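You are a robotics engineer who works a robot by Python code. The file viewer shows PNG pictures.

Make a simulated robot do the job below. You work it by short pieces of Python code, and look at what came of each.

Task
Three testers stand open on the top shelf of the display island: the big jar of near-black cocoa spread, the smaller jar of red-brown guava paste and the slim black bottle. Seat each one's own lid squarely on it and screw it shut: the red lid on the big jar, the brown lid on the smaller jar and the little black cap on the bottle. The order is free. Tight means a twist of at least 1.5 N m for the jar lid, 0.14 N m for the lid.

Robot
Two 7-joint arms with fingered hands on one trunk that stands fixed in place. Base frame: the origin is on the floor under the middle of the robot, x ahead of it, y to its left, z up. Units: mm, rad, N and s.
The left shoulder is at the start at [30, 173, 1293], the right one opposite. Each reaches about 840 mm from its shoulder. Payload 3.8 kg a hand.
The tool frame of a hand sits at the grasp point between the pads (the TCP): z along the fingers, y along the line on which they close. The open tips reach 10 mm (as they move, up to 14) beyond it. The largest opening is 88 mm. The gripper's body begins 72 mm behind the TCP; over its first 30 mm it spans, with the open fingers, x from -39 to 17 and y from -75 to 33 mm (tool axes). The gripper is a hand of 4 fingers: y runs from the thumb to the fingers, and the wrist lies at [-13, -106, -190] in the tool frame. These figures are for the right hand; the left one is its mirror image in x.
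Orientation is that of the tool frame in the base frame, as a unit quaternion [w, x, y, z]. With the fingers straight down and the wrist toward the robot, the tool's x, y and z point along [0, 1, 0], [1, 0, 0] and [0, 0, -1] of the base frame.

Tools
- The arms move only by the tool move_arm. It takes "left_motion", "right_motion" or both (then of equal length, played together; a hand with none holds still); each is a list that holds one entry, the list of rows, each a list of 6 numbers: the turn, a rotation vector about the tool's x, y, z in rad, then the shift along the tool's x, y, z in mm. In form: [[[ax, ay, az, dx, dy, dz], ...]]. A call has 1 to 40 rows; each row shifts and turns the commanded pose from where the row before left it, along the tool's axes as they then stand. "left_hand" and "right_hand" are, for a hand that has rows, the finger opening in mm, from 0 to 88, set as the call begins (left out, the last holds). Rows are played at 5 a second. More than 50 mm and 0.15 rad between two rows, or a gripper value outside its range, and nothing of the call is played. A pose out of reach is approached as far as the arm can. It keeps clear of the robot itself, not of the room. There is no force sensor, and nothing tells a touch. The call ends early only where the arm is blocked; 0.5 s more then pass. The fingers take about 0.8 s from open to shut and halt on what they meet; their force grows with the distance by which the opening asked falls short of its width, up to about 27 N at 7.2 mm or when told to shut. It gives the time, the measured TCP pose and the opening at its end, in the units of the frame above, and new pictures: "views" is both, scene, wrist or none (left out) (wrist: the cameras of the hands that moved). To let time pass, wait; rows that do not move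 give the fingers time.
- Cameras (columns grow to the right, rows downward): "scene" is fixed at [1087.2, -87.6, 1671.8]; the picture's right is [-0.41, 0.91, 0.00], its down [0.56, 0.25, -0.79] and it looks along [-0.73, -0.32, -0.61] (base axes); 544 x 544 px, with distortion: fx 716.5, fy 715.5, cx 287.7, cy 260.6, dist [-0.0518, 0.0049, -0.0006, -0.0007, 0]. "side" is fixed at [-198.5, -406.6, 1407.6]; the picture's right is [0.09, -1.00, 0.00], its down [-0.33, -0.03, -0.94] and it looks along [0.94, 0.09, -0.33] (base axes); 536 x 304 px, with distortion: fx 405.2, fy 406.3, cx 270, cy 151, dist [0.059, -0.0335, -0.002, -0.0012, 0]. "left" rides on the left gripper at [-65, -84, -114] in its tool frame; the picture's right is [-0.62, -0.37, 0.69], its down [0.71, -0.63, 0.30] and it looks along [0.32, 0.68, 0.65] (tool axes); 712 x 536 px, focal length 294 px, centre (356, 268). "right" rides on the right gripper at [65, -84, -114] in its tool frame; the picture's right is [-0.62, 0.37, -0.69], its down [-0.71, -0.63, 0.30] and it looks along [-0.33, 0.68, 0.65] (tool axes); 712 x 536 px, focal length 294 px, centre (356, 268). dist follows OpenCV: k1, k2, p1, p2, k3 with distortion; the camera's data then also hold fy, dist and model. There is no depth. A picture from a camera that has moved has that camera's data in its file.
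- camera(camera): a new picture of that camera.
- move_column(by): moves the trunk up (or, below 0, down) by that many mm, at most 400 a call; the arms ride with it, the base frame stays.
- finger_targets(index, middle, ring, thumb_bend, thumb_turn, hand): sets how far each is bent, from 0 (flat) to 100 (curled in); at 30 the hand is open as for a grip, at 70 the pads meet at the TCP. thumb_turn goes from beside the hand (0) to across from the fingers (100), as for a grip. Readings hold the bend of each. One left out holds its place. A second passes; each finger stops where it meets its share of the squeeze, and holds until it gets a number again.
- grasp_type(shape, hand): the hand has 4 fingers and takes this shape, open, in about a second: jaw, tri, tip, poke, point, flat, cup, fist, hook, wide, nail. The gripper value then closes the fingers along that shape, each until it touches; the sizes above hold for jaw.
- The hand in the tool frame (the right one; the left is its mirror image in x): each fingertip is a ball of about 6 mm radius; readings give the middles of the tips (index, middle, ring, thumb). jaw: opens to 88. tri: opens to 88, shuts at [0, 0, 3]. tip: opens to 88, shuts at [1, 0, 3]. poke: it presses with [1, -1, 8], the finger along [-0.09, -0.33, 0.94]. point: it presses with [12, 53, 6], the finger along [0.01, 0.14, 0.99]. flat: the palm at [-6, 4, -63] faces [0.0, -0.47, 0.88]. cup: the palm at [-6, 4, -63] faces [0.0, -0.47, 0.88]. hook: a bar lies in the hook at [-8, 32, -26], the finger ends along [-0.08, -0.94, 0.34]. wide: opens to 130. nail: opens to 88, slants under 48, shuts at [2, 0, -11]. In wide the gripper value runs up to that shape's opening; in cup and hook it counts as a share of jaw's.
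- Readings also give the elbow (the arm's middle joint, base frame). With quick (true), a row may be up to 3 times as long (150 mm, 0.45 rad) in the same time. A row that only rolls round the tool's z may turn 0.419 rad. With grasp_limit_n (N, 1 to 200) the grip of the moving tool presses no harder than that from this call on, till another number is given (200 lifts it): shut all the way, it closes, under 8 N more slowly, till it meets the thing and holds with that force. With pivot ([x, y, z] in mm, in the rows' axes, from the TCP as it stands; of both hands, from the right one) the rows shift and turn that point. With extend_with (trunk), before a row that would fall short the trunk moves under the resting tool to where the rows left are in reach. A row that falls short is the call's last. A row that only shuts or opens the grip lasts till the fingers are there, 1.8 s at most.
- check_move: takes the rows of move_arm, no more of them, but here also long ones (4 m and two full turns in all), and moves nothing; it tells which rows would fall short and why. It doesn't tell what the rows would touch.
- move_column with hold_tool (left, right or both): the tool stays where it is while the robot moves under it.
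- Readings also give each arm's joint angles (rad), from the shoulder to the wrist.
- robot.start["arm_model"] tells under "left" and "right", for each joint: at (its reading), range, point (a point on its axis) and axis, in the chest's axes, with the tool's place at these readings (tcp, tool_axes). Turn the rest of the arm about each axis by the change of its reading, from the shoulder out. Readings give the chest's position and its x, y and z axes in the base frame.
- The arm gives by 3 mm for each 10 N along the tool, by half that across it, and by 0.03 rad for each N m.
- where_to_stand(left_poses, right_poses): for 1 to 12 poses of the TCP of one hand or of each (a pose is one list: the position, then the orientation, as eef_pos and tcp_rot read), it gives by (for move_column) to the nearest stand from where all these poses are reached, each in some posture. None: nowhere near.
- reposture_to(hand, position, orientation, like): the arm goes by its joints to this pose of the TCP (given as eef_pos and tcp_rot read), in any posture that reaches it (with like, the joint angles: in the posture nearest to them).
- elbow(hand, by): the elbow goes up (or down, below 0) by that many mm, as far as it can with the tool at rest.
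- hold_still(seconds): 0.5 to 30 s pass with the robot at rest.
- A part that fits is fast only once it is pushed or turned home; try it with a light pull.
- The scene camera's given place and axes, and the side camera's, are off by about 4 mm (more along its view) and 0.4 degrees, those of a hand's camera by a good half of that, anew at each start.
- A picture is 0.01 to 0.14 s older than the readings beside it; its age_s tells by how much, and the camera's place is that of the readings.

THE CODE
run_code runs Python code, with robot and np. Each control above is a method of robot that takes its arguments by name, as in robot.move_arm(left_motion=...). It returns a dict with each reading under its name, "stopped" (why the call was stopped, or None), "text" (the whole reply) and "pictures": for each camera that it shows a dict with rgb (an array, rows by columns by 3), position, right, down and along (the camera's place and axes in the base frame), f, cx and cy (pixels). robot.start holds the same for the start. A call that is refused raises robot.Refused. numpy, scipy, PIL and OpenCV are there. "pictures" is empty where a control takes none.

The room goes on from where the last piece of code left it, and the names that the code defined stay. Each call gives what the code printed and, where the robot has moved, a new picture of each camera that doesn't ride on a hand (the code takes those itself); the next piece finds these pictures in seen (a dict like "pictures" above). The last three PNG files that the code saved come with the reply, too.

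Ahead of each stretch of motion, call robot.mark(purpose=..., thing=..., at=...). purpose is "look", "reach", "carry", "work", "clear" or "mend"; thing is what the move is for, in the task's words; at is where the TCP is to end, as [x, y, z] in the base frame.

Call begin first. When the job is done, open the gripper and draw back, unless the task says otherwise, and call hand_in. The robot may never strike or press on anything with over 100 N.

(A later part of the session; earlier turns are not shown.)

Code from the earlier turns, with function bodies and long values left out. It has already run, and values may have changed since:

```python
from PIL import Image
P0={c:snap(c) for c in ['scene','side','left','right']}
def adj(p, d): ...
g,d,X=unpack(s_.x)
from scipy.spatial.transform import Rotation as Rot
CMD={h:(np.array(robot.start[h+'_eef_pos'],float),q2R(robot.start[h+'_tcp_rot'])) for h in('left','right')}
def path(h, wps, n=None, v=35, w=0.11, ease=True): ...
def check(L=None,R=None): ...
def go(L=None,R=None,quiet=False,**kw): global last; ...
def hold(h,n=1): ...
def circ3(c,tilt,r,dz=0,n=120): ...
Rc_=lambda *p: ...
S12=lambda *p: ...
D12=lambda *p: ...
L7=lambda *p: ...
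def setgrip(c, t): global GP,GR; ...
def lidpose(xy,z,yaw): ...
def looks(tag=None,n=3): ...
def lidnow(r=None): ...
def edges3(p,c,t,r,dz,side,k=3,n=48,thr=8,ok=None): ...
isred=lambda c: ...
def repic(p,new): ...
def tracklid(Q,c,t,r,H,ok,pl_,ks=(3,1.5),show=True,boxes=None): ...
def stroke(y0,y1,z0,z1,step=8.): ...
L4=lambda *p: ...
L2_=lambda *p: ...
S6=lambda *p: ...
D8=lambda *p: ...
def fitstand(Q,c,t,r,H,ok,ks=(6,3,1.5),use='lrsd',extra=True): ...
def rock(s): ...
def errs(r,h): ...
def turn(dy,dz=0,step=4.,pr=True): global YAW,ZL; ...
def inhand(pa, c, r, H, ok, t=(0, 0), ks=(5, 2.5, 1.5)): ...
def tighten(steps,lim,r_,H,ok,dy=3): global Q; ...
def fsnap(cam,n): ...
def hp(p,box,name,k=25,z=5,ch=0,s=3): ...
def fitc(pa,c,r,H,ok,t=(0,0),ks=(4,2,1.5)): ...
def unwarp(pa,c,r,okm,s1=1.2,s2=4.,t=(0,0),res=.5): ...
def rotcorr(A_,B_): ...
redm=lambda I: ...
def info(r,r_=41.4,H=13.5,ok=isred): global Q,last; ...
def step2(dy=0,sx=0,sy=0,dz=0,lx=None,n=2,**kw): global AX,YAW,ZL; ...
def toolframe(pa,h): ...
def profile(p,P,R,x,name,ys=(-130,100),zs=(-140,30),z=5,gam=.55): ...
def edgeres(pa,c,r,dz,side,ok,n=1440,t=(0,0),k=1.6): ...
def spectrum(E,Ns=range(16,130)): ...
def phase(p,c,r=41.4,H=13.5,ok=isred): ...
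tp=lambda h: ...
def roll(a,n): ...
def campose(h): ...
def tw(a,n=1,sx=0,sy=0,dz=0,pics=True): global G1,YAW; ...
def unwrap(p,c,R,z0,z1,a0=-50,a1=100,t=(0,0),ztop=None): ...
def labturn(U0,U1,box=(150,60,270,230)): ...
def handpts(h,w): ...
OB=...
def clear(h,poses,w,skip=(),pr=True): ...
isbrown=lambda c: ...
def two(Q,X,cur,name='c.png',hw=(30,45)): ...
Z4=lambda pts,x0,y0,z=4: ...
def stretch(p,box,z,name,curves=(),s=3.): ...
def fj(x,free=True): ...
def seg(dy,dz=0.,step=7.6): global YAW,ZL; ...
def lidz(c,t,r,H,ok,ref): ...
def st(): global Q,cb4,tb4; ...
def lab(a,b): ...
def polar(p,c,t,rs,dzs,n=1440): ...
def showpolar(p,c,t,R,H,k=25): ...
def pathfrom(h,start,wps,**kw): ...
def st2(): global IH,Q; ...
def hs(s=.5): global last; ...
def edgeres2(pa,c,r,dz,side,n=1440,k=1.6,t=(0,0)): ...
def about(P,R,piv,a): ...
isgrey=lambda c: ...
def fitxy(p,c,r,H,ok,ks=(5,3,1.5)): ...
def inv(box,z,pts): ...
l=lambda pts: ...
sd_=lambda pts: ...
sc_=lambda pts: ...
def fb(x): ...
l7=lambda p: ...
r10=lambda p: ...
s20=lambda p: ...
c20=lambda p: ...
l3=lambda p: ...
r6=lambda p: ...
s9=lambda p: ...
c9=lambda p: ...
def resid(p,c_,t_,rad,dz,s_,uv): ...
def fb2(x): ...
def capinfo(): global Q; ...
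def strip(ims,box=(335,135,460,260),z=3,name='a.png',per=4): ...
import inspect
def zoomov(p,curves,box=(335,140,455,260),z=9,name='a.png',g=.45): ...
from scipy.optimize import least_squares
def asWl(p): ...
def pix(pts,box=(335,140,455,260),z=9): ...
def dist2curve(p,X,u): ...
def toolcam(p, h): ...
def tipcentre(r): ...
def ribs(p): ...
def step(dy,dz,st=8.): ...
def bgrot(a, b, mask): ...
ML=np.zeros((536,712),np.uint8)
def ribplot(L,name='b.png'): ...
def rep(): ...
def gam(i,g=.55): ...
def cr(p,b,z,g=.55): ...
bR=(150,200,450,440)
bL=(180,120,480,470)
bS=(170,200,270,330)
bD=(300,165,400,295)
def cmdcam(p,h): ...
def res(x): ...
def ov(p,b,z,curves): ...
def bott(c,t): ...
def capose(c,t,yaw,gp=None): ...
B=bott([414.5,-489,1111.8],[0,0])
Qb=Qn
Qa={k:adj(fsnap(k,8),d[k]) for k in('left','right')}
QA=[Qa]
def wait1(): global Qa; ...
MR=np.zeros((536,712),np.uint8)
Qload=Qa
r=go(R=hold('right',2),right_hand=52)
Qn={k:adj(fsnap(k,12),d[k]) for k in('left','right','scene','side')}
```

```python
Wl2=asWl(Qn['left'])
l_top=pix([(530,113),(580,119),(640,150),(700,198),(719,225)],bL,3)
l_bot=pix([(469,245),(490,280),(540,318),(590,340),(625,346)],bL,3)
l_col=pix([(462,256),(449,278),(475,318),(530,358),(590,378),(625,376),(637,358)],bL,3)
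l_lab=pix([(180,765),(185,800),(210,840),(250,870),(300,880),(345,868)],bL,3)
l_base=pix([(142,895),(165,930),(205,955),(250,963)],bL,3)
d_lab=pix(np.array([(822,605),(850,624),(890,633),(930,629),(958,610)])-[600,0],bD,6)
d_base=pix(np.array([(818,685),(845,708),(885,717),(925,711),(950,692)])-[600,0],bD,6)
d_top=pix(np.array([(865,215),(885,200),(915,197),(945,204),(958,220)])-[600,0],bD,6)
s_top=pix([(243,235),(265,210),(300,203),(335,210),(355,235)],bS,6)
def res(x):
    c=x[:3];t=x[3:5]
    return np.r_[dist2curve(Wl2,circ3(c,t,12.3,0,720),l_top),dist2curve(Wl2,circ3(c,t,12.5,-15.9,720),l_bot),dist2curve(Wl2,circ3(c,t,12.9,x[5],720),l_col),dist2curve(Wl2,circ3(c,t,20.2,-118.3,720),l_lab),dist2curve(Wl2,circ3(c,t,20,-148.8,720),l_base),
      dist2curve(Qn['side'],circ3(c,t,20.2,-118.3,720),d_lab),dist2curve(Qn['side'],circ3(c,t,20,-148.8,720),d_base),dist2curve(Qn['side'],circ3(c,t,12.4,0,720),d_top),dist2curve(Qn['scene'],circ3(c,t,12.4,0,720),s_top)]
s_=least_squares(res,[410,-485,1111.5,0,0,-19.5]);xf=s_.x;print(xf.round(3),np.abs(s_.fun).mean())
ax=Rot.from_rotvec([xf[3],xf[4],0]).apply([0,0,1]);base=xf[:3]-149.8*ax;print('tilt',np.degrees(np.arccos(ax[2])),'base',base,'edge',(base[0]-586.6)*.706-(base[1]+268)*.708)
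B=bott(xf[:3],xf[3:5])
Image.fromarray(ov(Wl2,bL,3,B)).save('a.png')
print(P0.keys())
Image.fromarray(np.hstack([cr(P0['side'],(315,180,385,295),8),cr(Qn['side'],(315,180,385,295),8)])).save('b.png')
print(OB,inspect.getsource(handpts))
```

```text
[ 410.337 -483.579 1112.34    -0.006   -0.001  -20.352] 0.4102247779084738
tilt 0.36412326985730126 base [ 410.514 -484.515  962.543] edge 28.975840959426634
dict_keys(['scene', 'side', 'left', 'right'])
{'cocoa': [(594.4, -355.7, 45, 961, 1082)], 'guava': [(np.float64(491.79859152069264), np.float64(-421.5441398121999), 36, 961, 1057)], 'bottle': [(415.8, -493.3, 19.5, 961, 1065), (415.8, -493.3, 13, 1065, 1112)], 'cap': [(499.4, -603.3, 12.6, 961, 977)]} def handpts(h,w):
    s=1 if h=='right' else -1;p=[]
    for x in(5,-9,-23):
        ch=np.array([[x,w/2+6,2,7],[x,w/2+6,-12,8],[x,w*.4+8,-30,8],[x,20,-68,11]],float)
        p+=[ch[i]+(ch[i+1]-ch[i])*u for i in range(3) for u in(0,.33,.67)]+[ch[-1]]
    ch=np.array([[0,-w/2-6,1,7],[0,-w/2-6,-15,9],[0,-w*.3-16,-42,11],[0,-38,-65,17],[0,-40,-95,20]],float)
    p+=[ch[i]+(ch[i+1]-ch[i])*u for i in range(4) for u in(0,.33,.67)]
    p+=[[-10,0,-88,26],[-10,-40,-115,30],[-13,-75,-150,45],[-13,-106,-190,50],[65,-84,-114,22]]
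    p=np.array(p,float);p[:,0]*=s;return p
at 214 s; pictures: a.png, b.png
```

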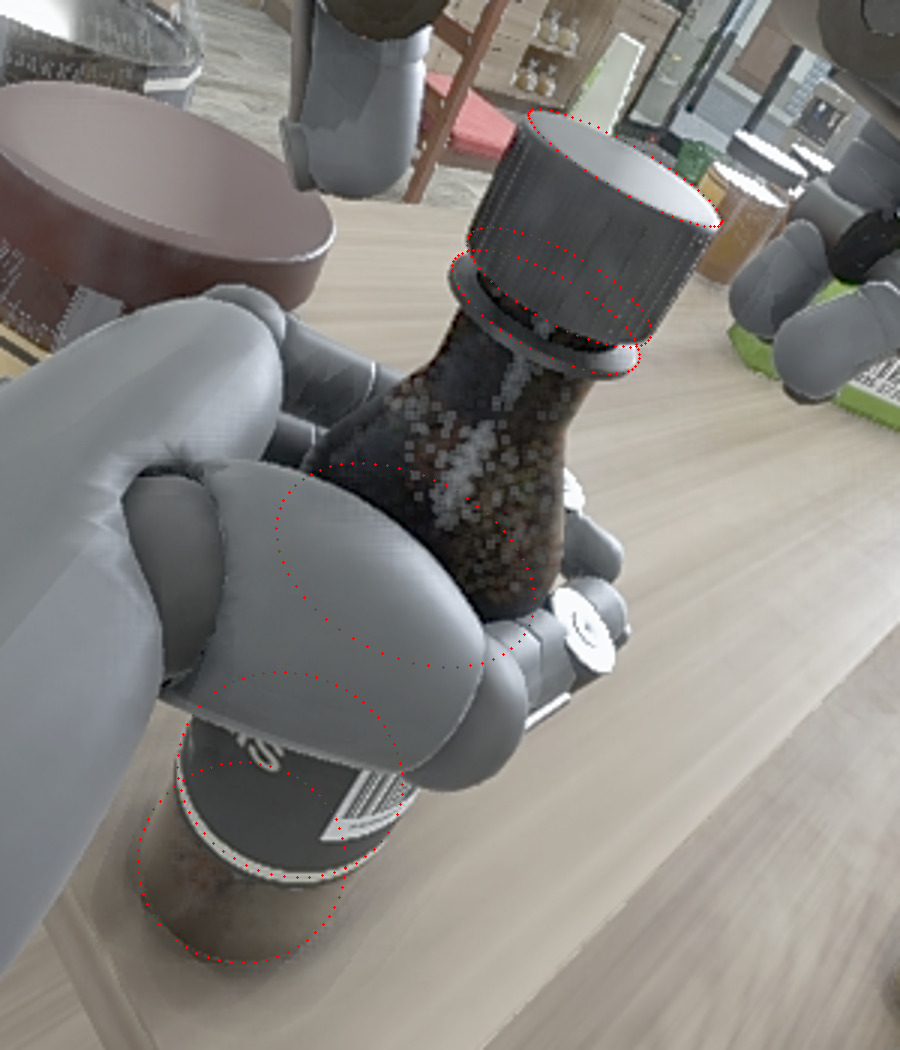

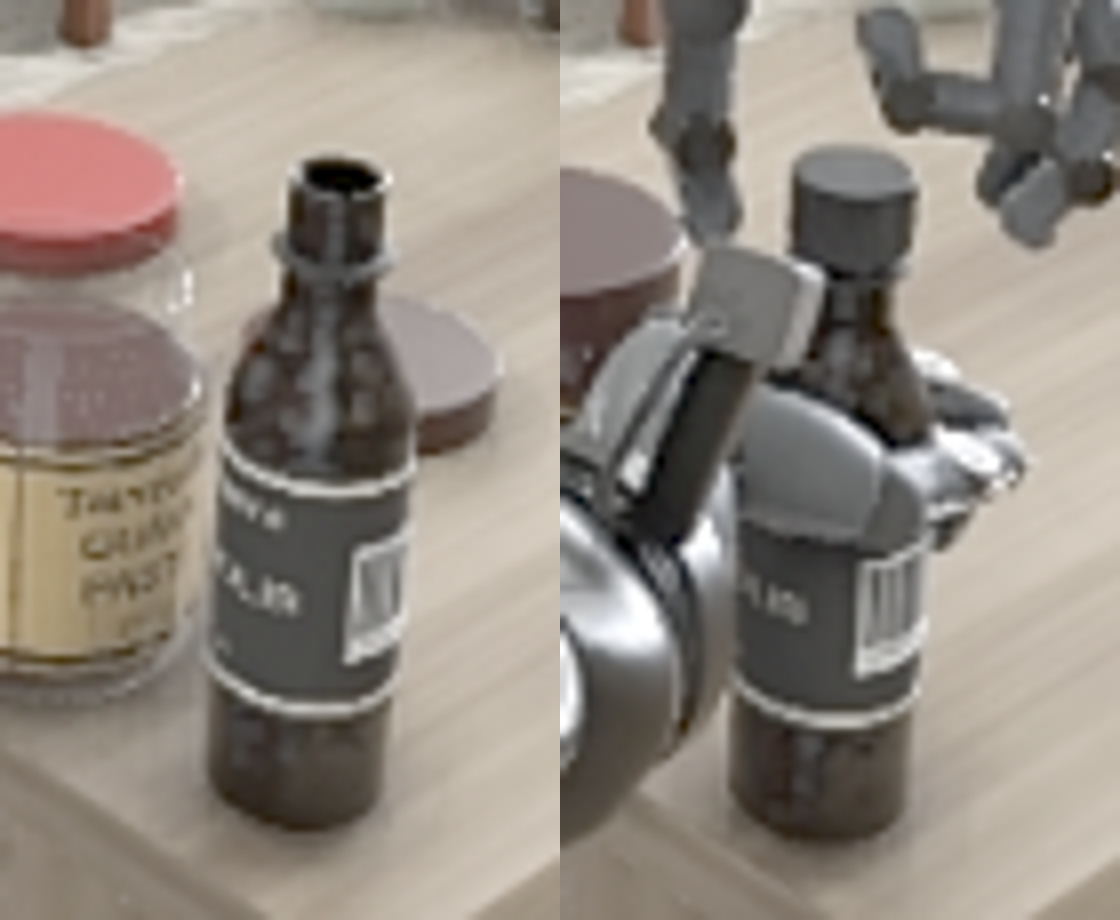

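```python
OB['bottle']=[(410.5,-484.3,20.2,961,1065),(410.5,-484.3,13,1065,1113)];OB.pop('cap',None)
P,R=CMD['left'];print(P,R.round(2))
Lp=path('left',[(P-R[:,2]*70,R),(P-R[:,2]*135+[0,0,15],R)],v=30)
clear('left',Lp,68);print(len(Lp))
robot.mark(purpose='clear',thing='slim black bottle',at=[round(float(v),1) for v in P])
r=go(L=hold('left',4),left_hand=68)
Qn={k:adj(fsnap(k,10),d[k]) for k in('left','right','scene','side')}
Image.fromarray(ov(asWl(Qn['left']),bL,2.6,B)).save('a.png');Image.fromarray(cr(Qn['right'],(100,170,450,470),3)).save('b.png')
Image.fromarray(np.hstack([ov(Qn['scene'],bS,6,B),ov(Qn['side'],bD,6,B)])).save('c.png')
```

```text
[ 420.169 -517.352 1039.087] [[-0.12  0.93  0.36]
 [ 0.21  0.38 -0.9 ]
 [-0.97 -0.03 -0.24]]
left {'guava': (18.9, 2, 0), 'bottle': (3.8, 0, 7)}
6
t 215.9 stopped None
left [ 420.9 -517.6 1039.6] err [ 0.7 -0.2  0.5] [0.    0.    0.001] yaw 22.1 w 68.5 tips [[-6.2, 39.8, 3.5], [9.8, 38.9, 4.5], [22.6, 40.7, -0.3], [0.5, -41.1, 2.4]]
at 216 s; pictures: scene, side, a.png, b.png, c.png
```

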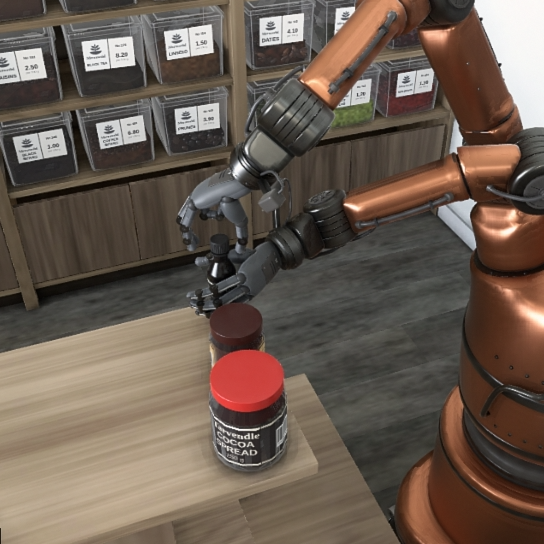

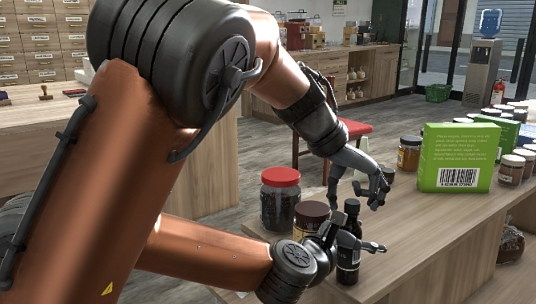

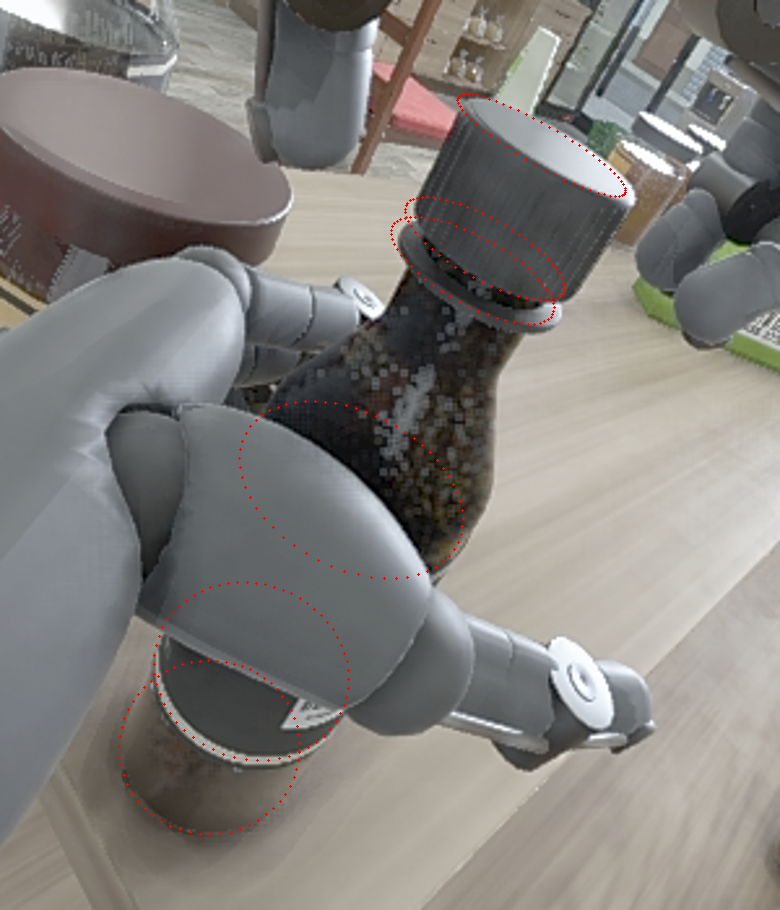

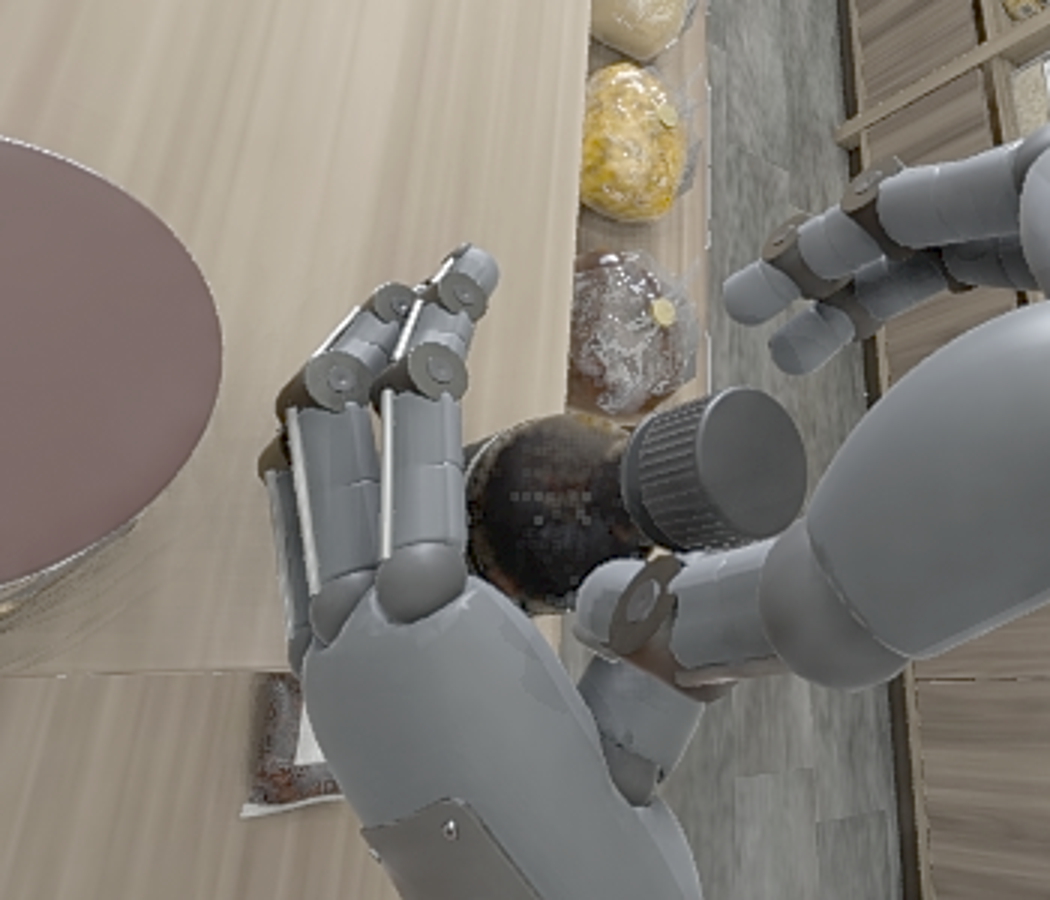

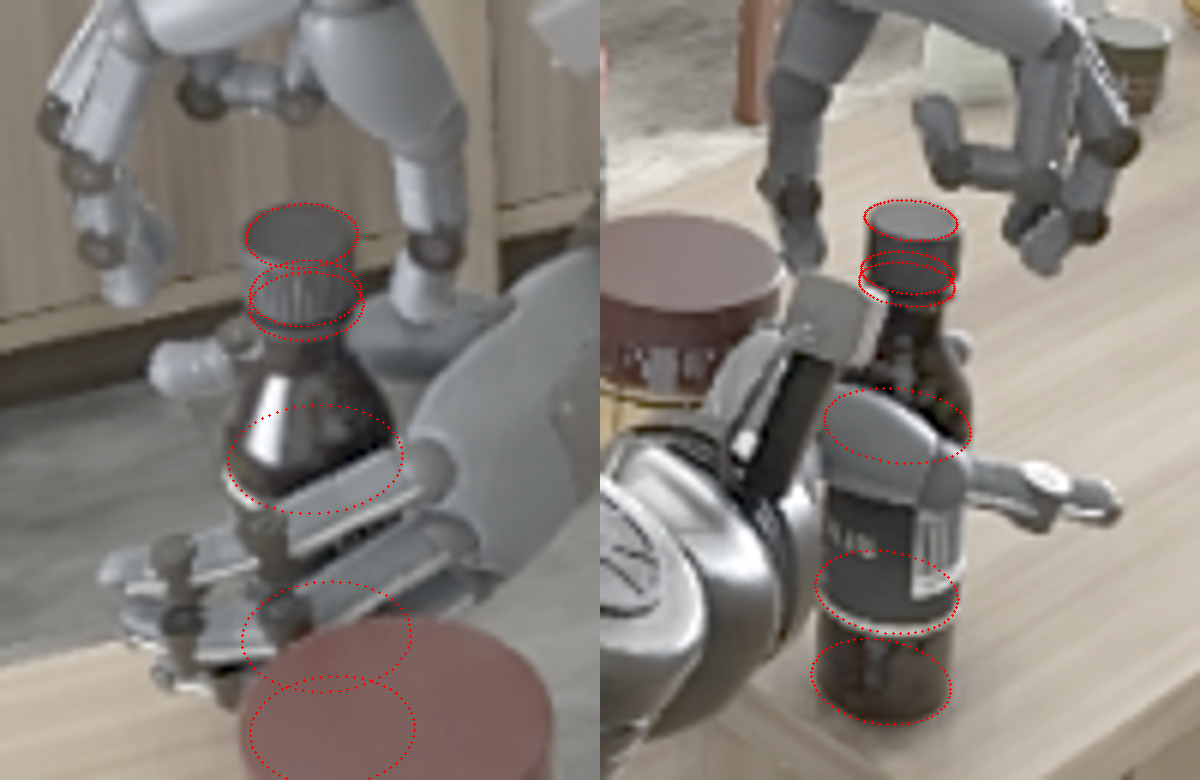

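```python
P,R=CMD['left'];Lp=path('left',[(P-R[:,2]*70,R),(P-R[:,2]*150,R)],n=8)
Pr,Rr=CMD['right'];Rp=path('right',[(Pr+[0,0,45],Rr),(Pr+[-35,0,115],Rr)],n=8)
clear('left',Lp,68);clear('right',Rp,52)
check(Lp,Rp)
```

```text
left {'guava': (17.8, 2, 3), 'bottle': (1.9, 0, 7)}
right {'bottle': (6.2, 0, 31)}
every row is in reach
left fingertips at the last pose, as now bent (base frame): [[407.0, -371.0, 1079.0], [405.0, -369.0, 1064.0], [402.0, -362.0, 1052.0], [331.0, -400.0, 1076.0]]
right fingertips at the last pose, as now bent (base frame): [[393.0, -518.0, 1216.0], [378.0, -521.0, 1216.0], [357.0, -487.0, 1265.0], [372.0, -456.0, 1217.0]]
at 216 s; pictures: scene, side
```

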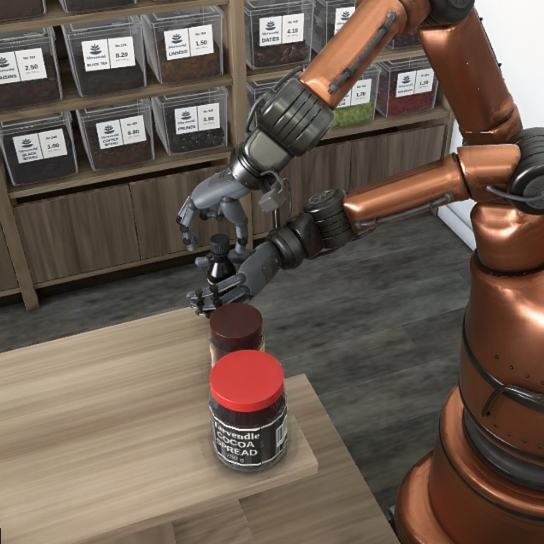

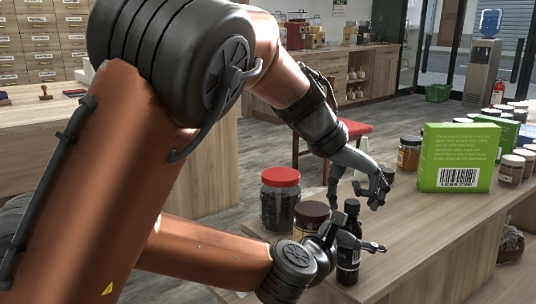

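```python
robot.mark(purpose='clear',thing='slim black bottle',at=[round(float(v),1) for v in Lp[-1][0]])
r=go(L=Lp,R=Rp)
Qe={k:adj(fsnap(k,14),d[k]) for k in('left','right','scene','side')}
Image.fromarray(np.hstack([gam(Qe['left']['rgb'],.7),gam(Qe['right']['rgb'],.7)])).save('a.png')
Image.fromarray(np.hstack([cr(P0['scene'],(150,210,330,490),4,.7),cr(Qe['scene'],(150,210,330,490),4,.7)])).save('b.png')
Image.fromarray(np.vstack([cr(P0['side'],(230,110,536,304),3.5,.7),cr(Qe['side'],(230,110,536,304),3.5,.7)])).save('c.png')
```

```text
t 218.1 stopped None
left [ 367.2 -382.  1074.6] err [ 0.8 -0.2  0.2] [0.    0.    0.001] yaw 22.1 w 68.5 tips [[-6.2, 39.8, 3.5], [9.8, 38.9, 4.5], [22.6, 40.7, -0.3], [0.5, -41.1, 2.4]]
right [ 379.4 -488.2 1219.1] err [-0.2  0.7  2.7] [0.004 0.002 0.001] yaw -77.9 w 51.8 tips [[7.8, 32.1, 3.4], [-6.9, 32.3, 2.5], [-20.1, -6.3, -46.0], [-0.9, -32.6, 2.1]]
at 218 s; pictures: scene, side, a.png, b.png, c.png
```

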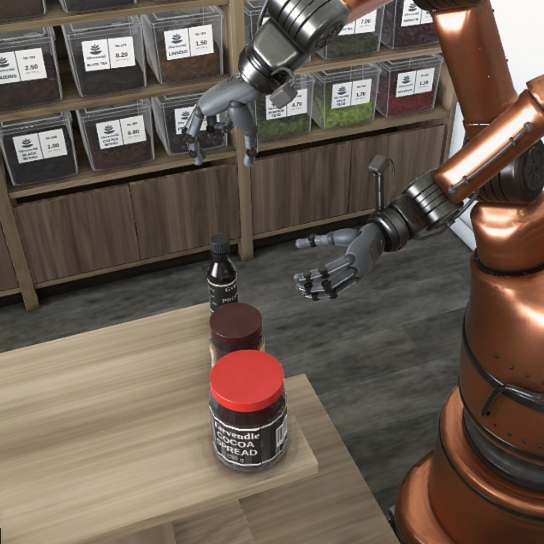

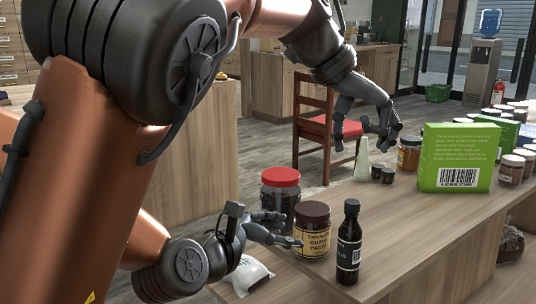

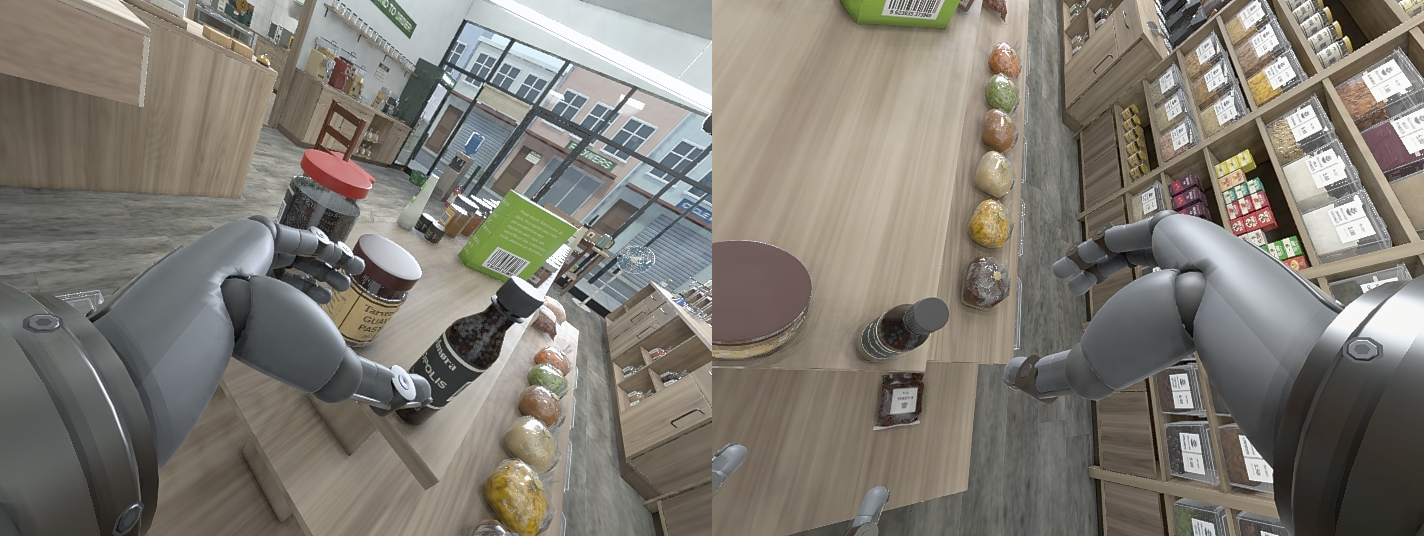

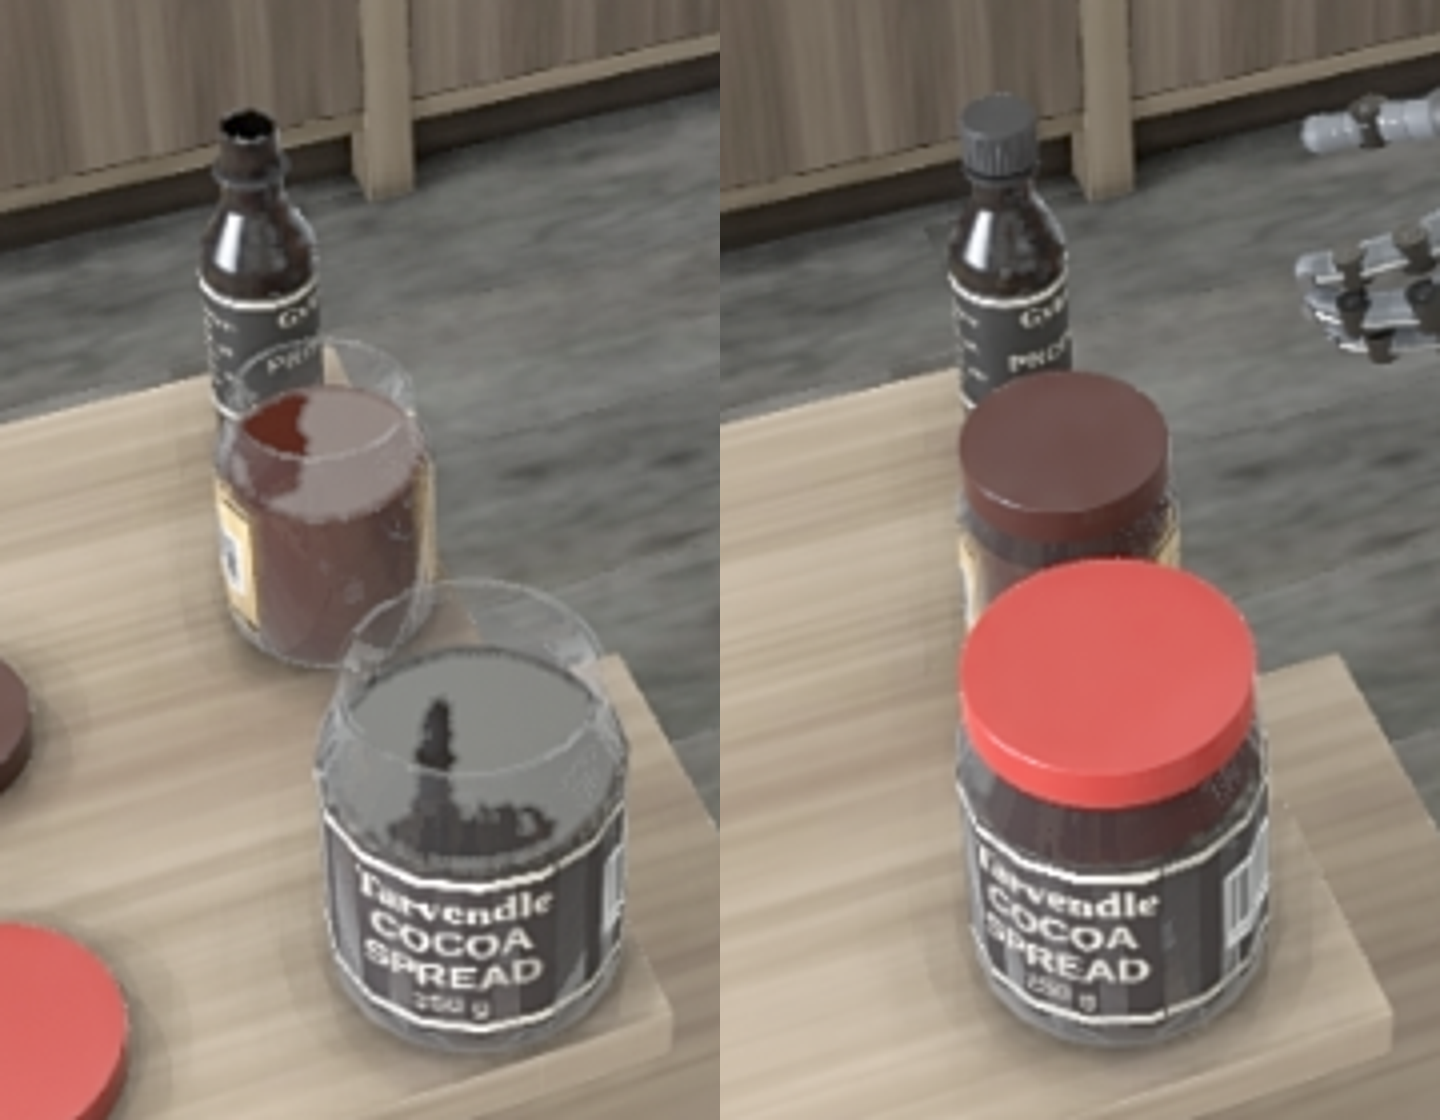

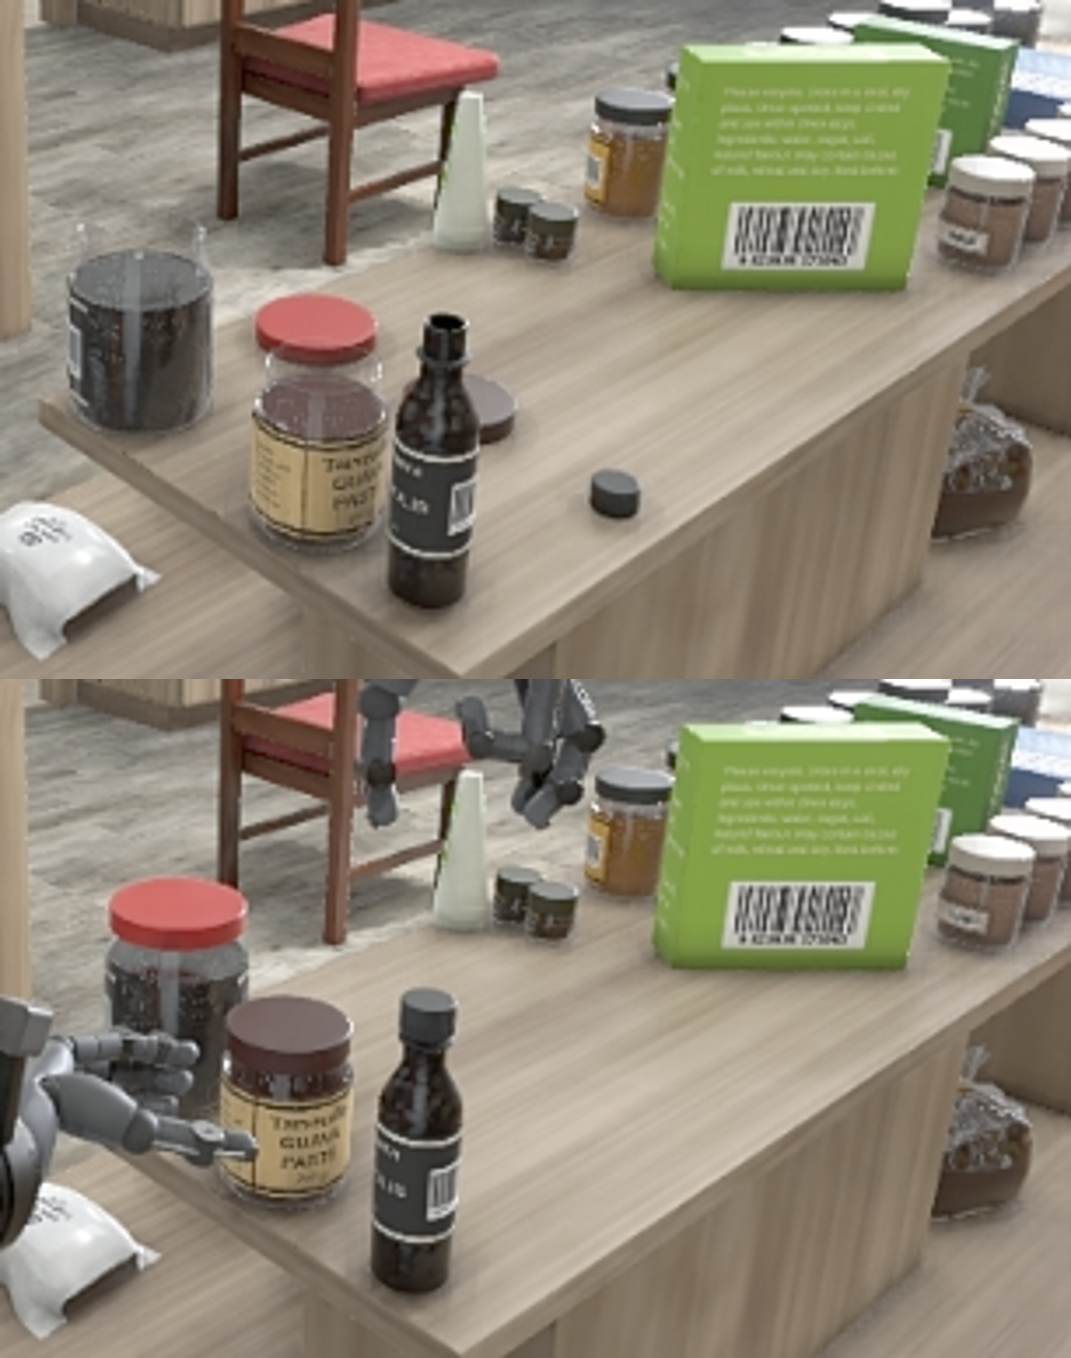

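Request:
hand_in()

```text
Handed in.
```

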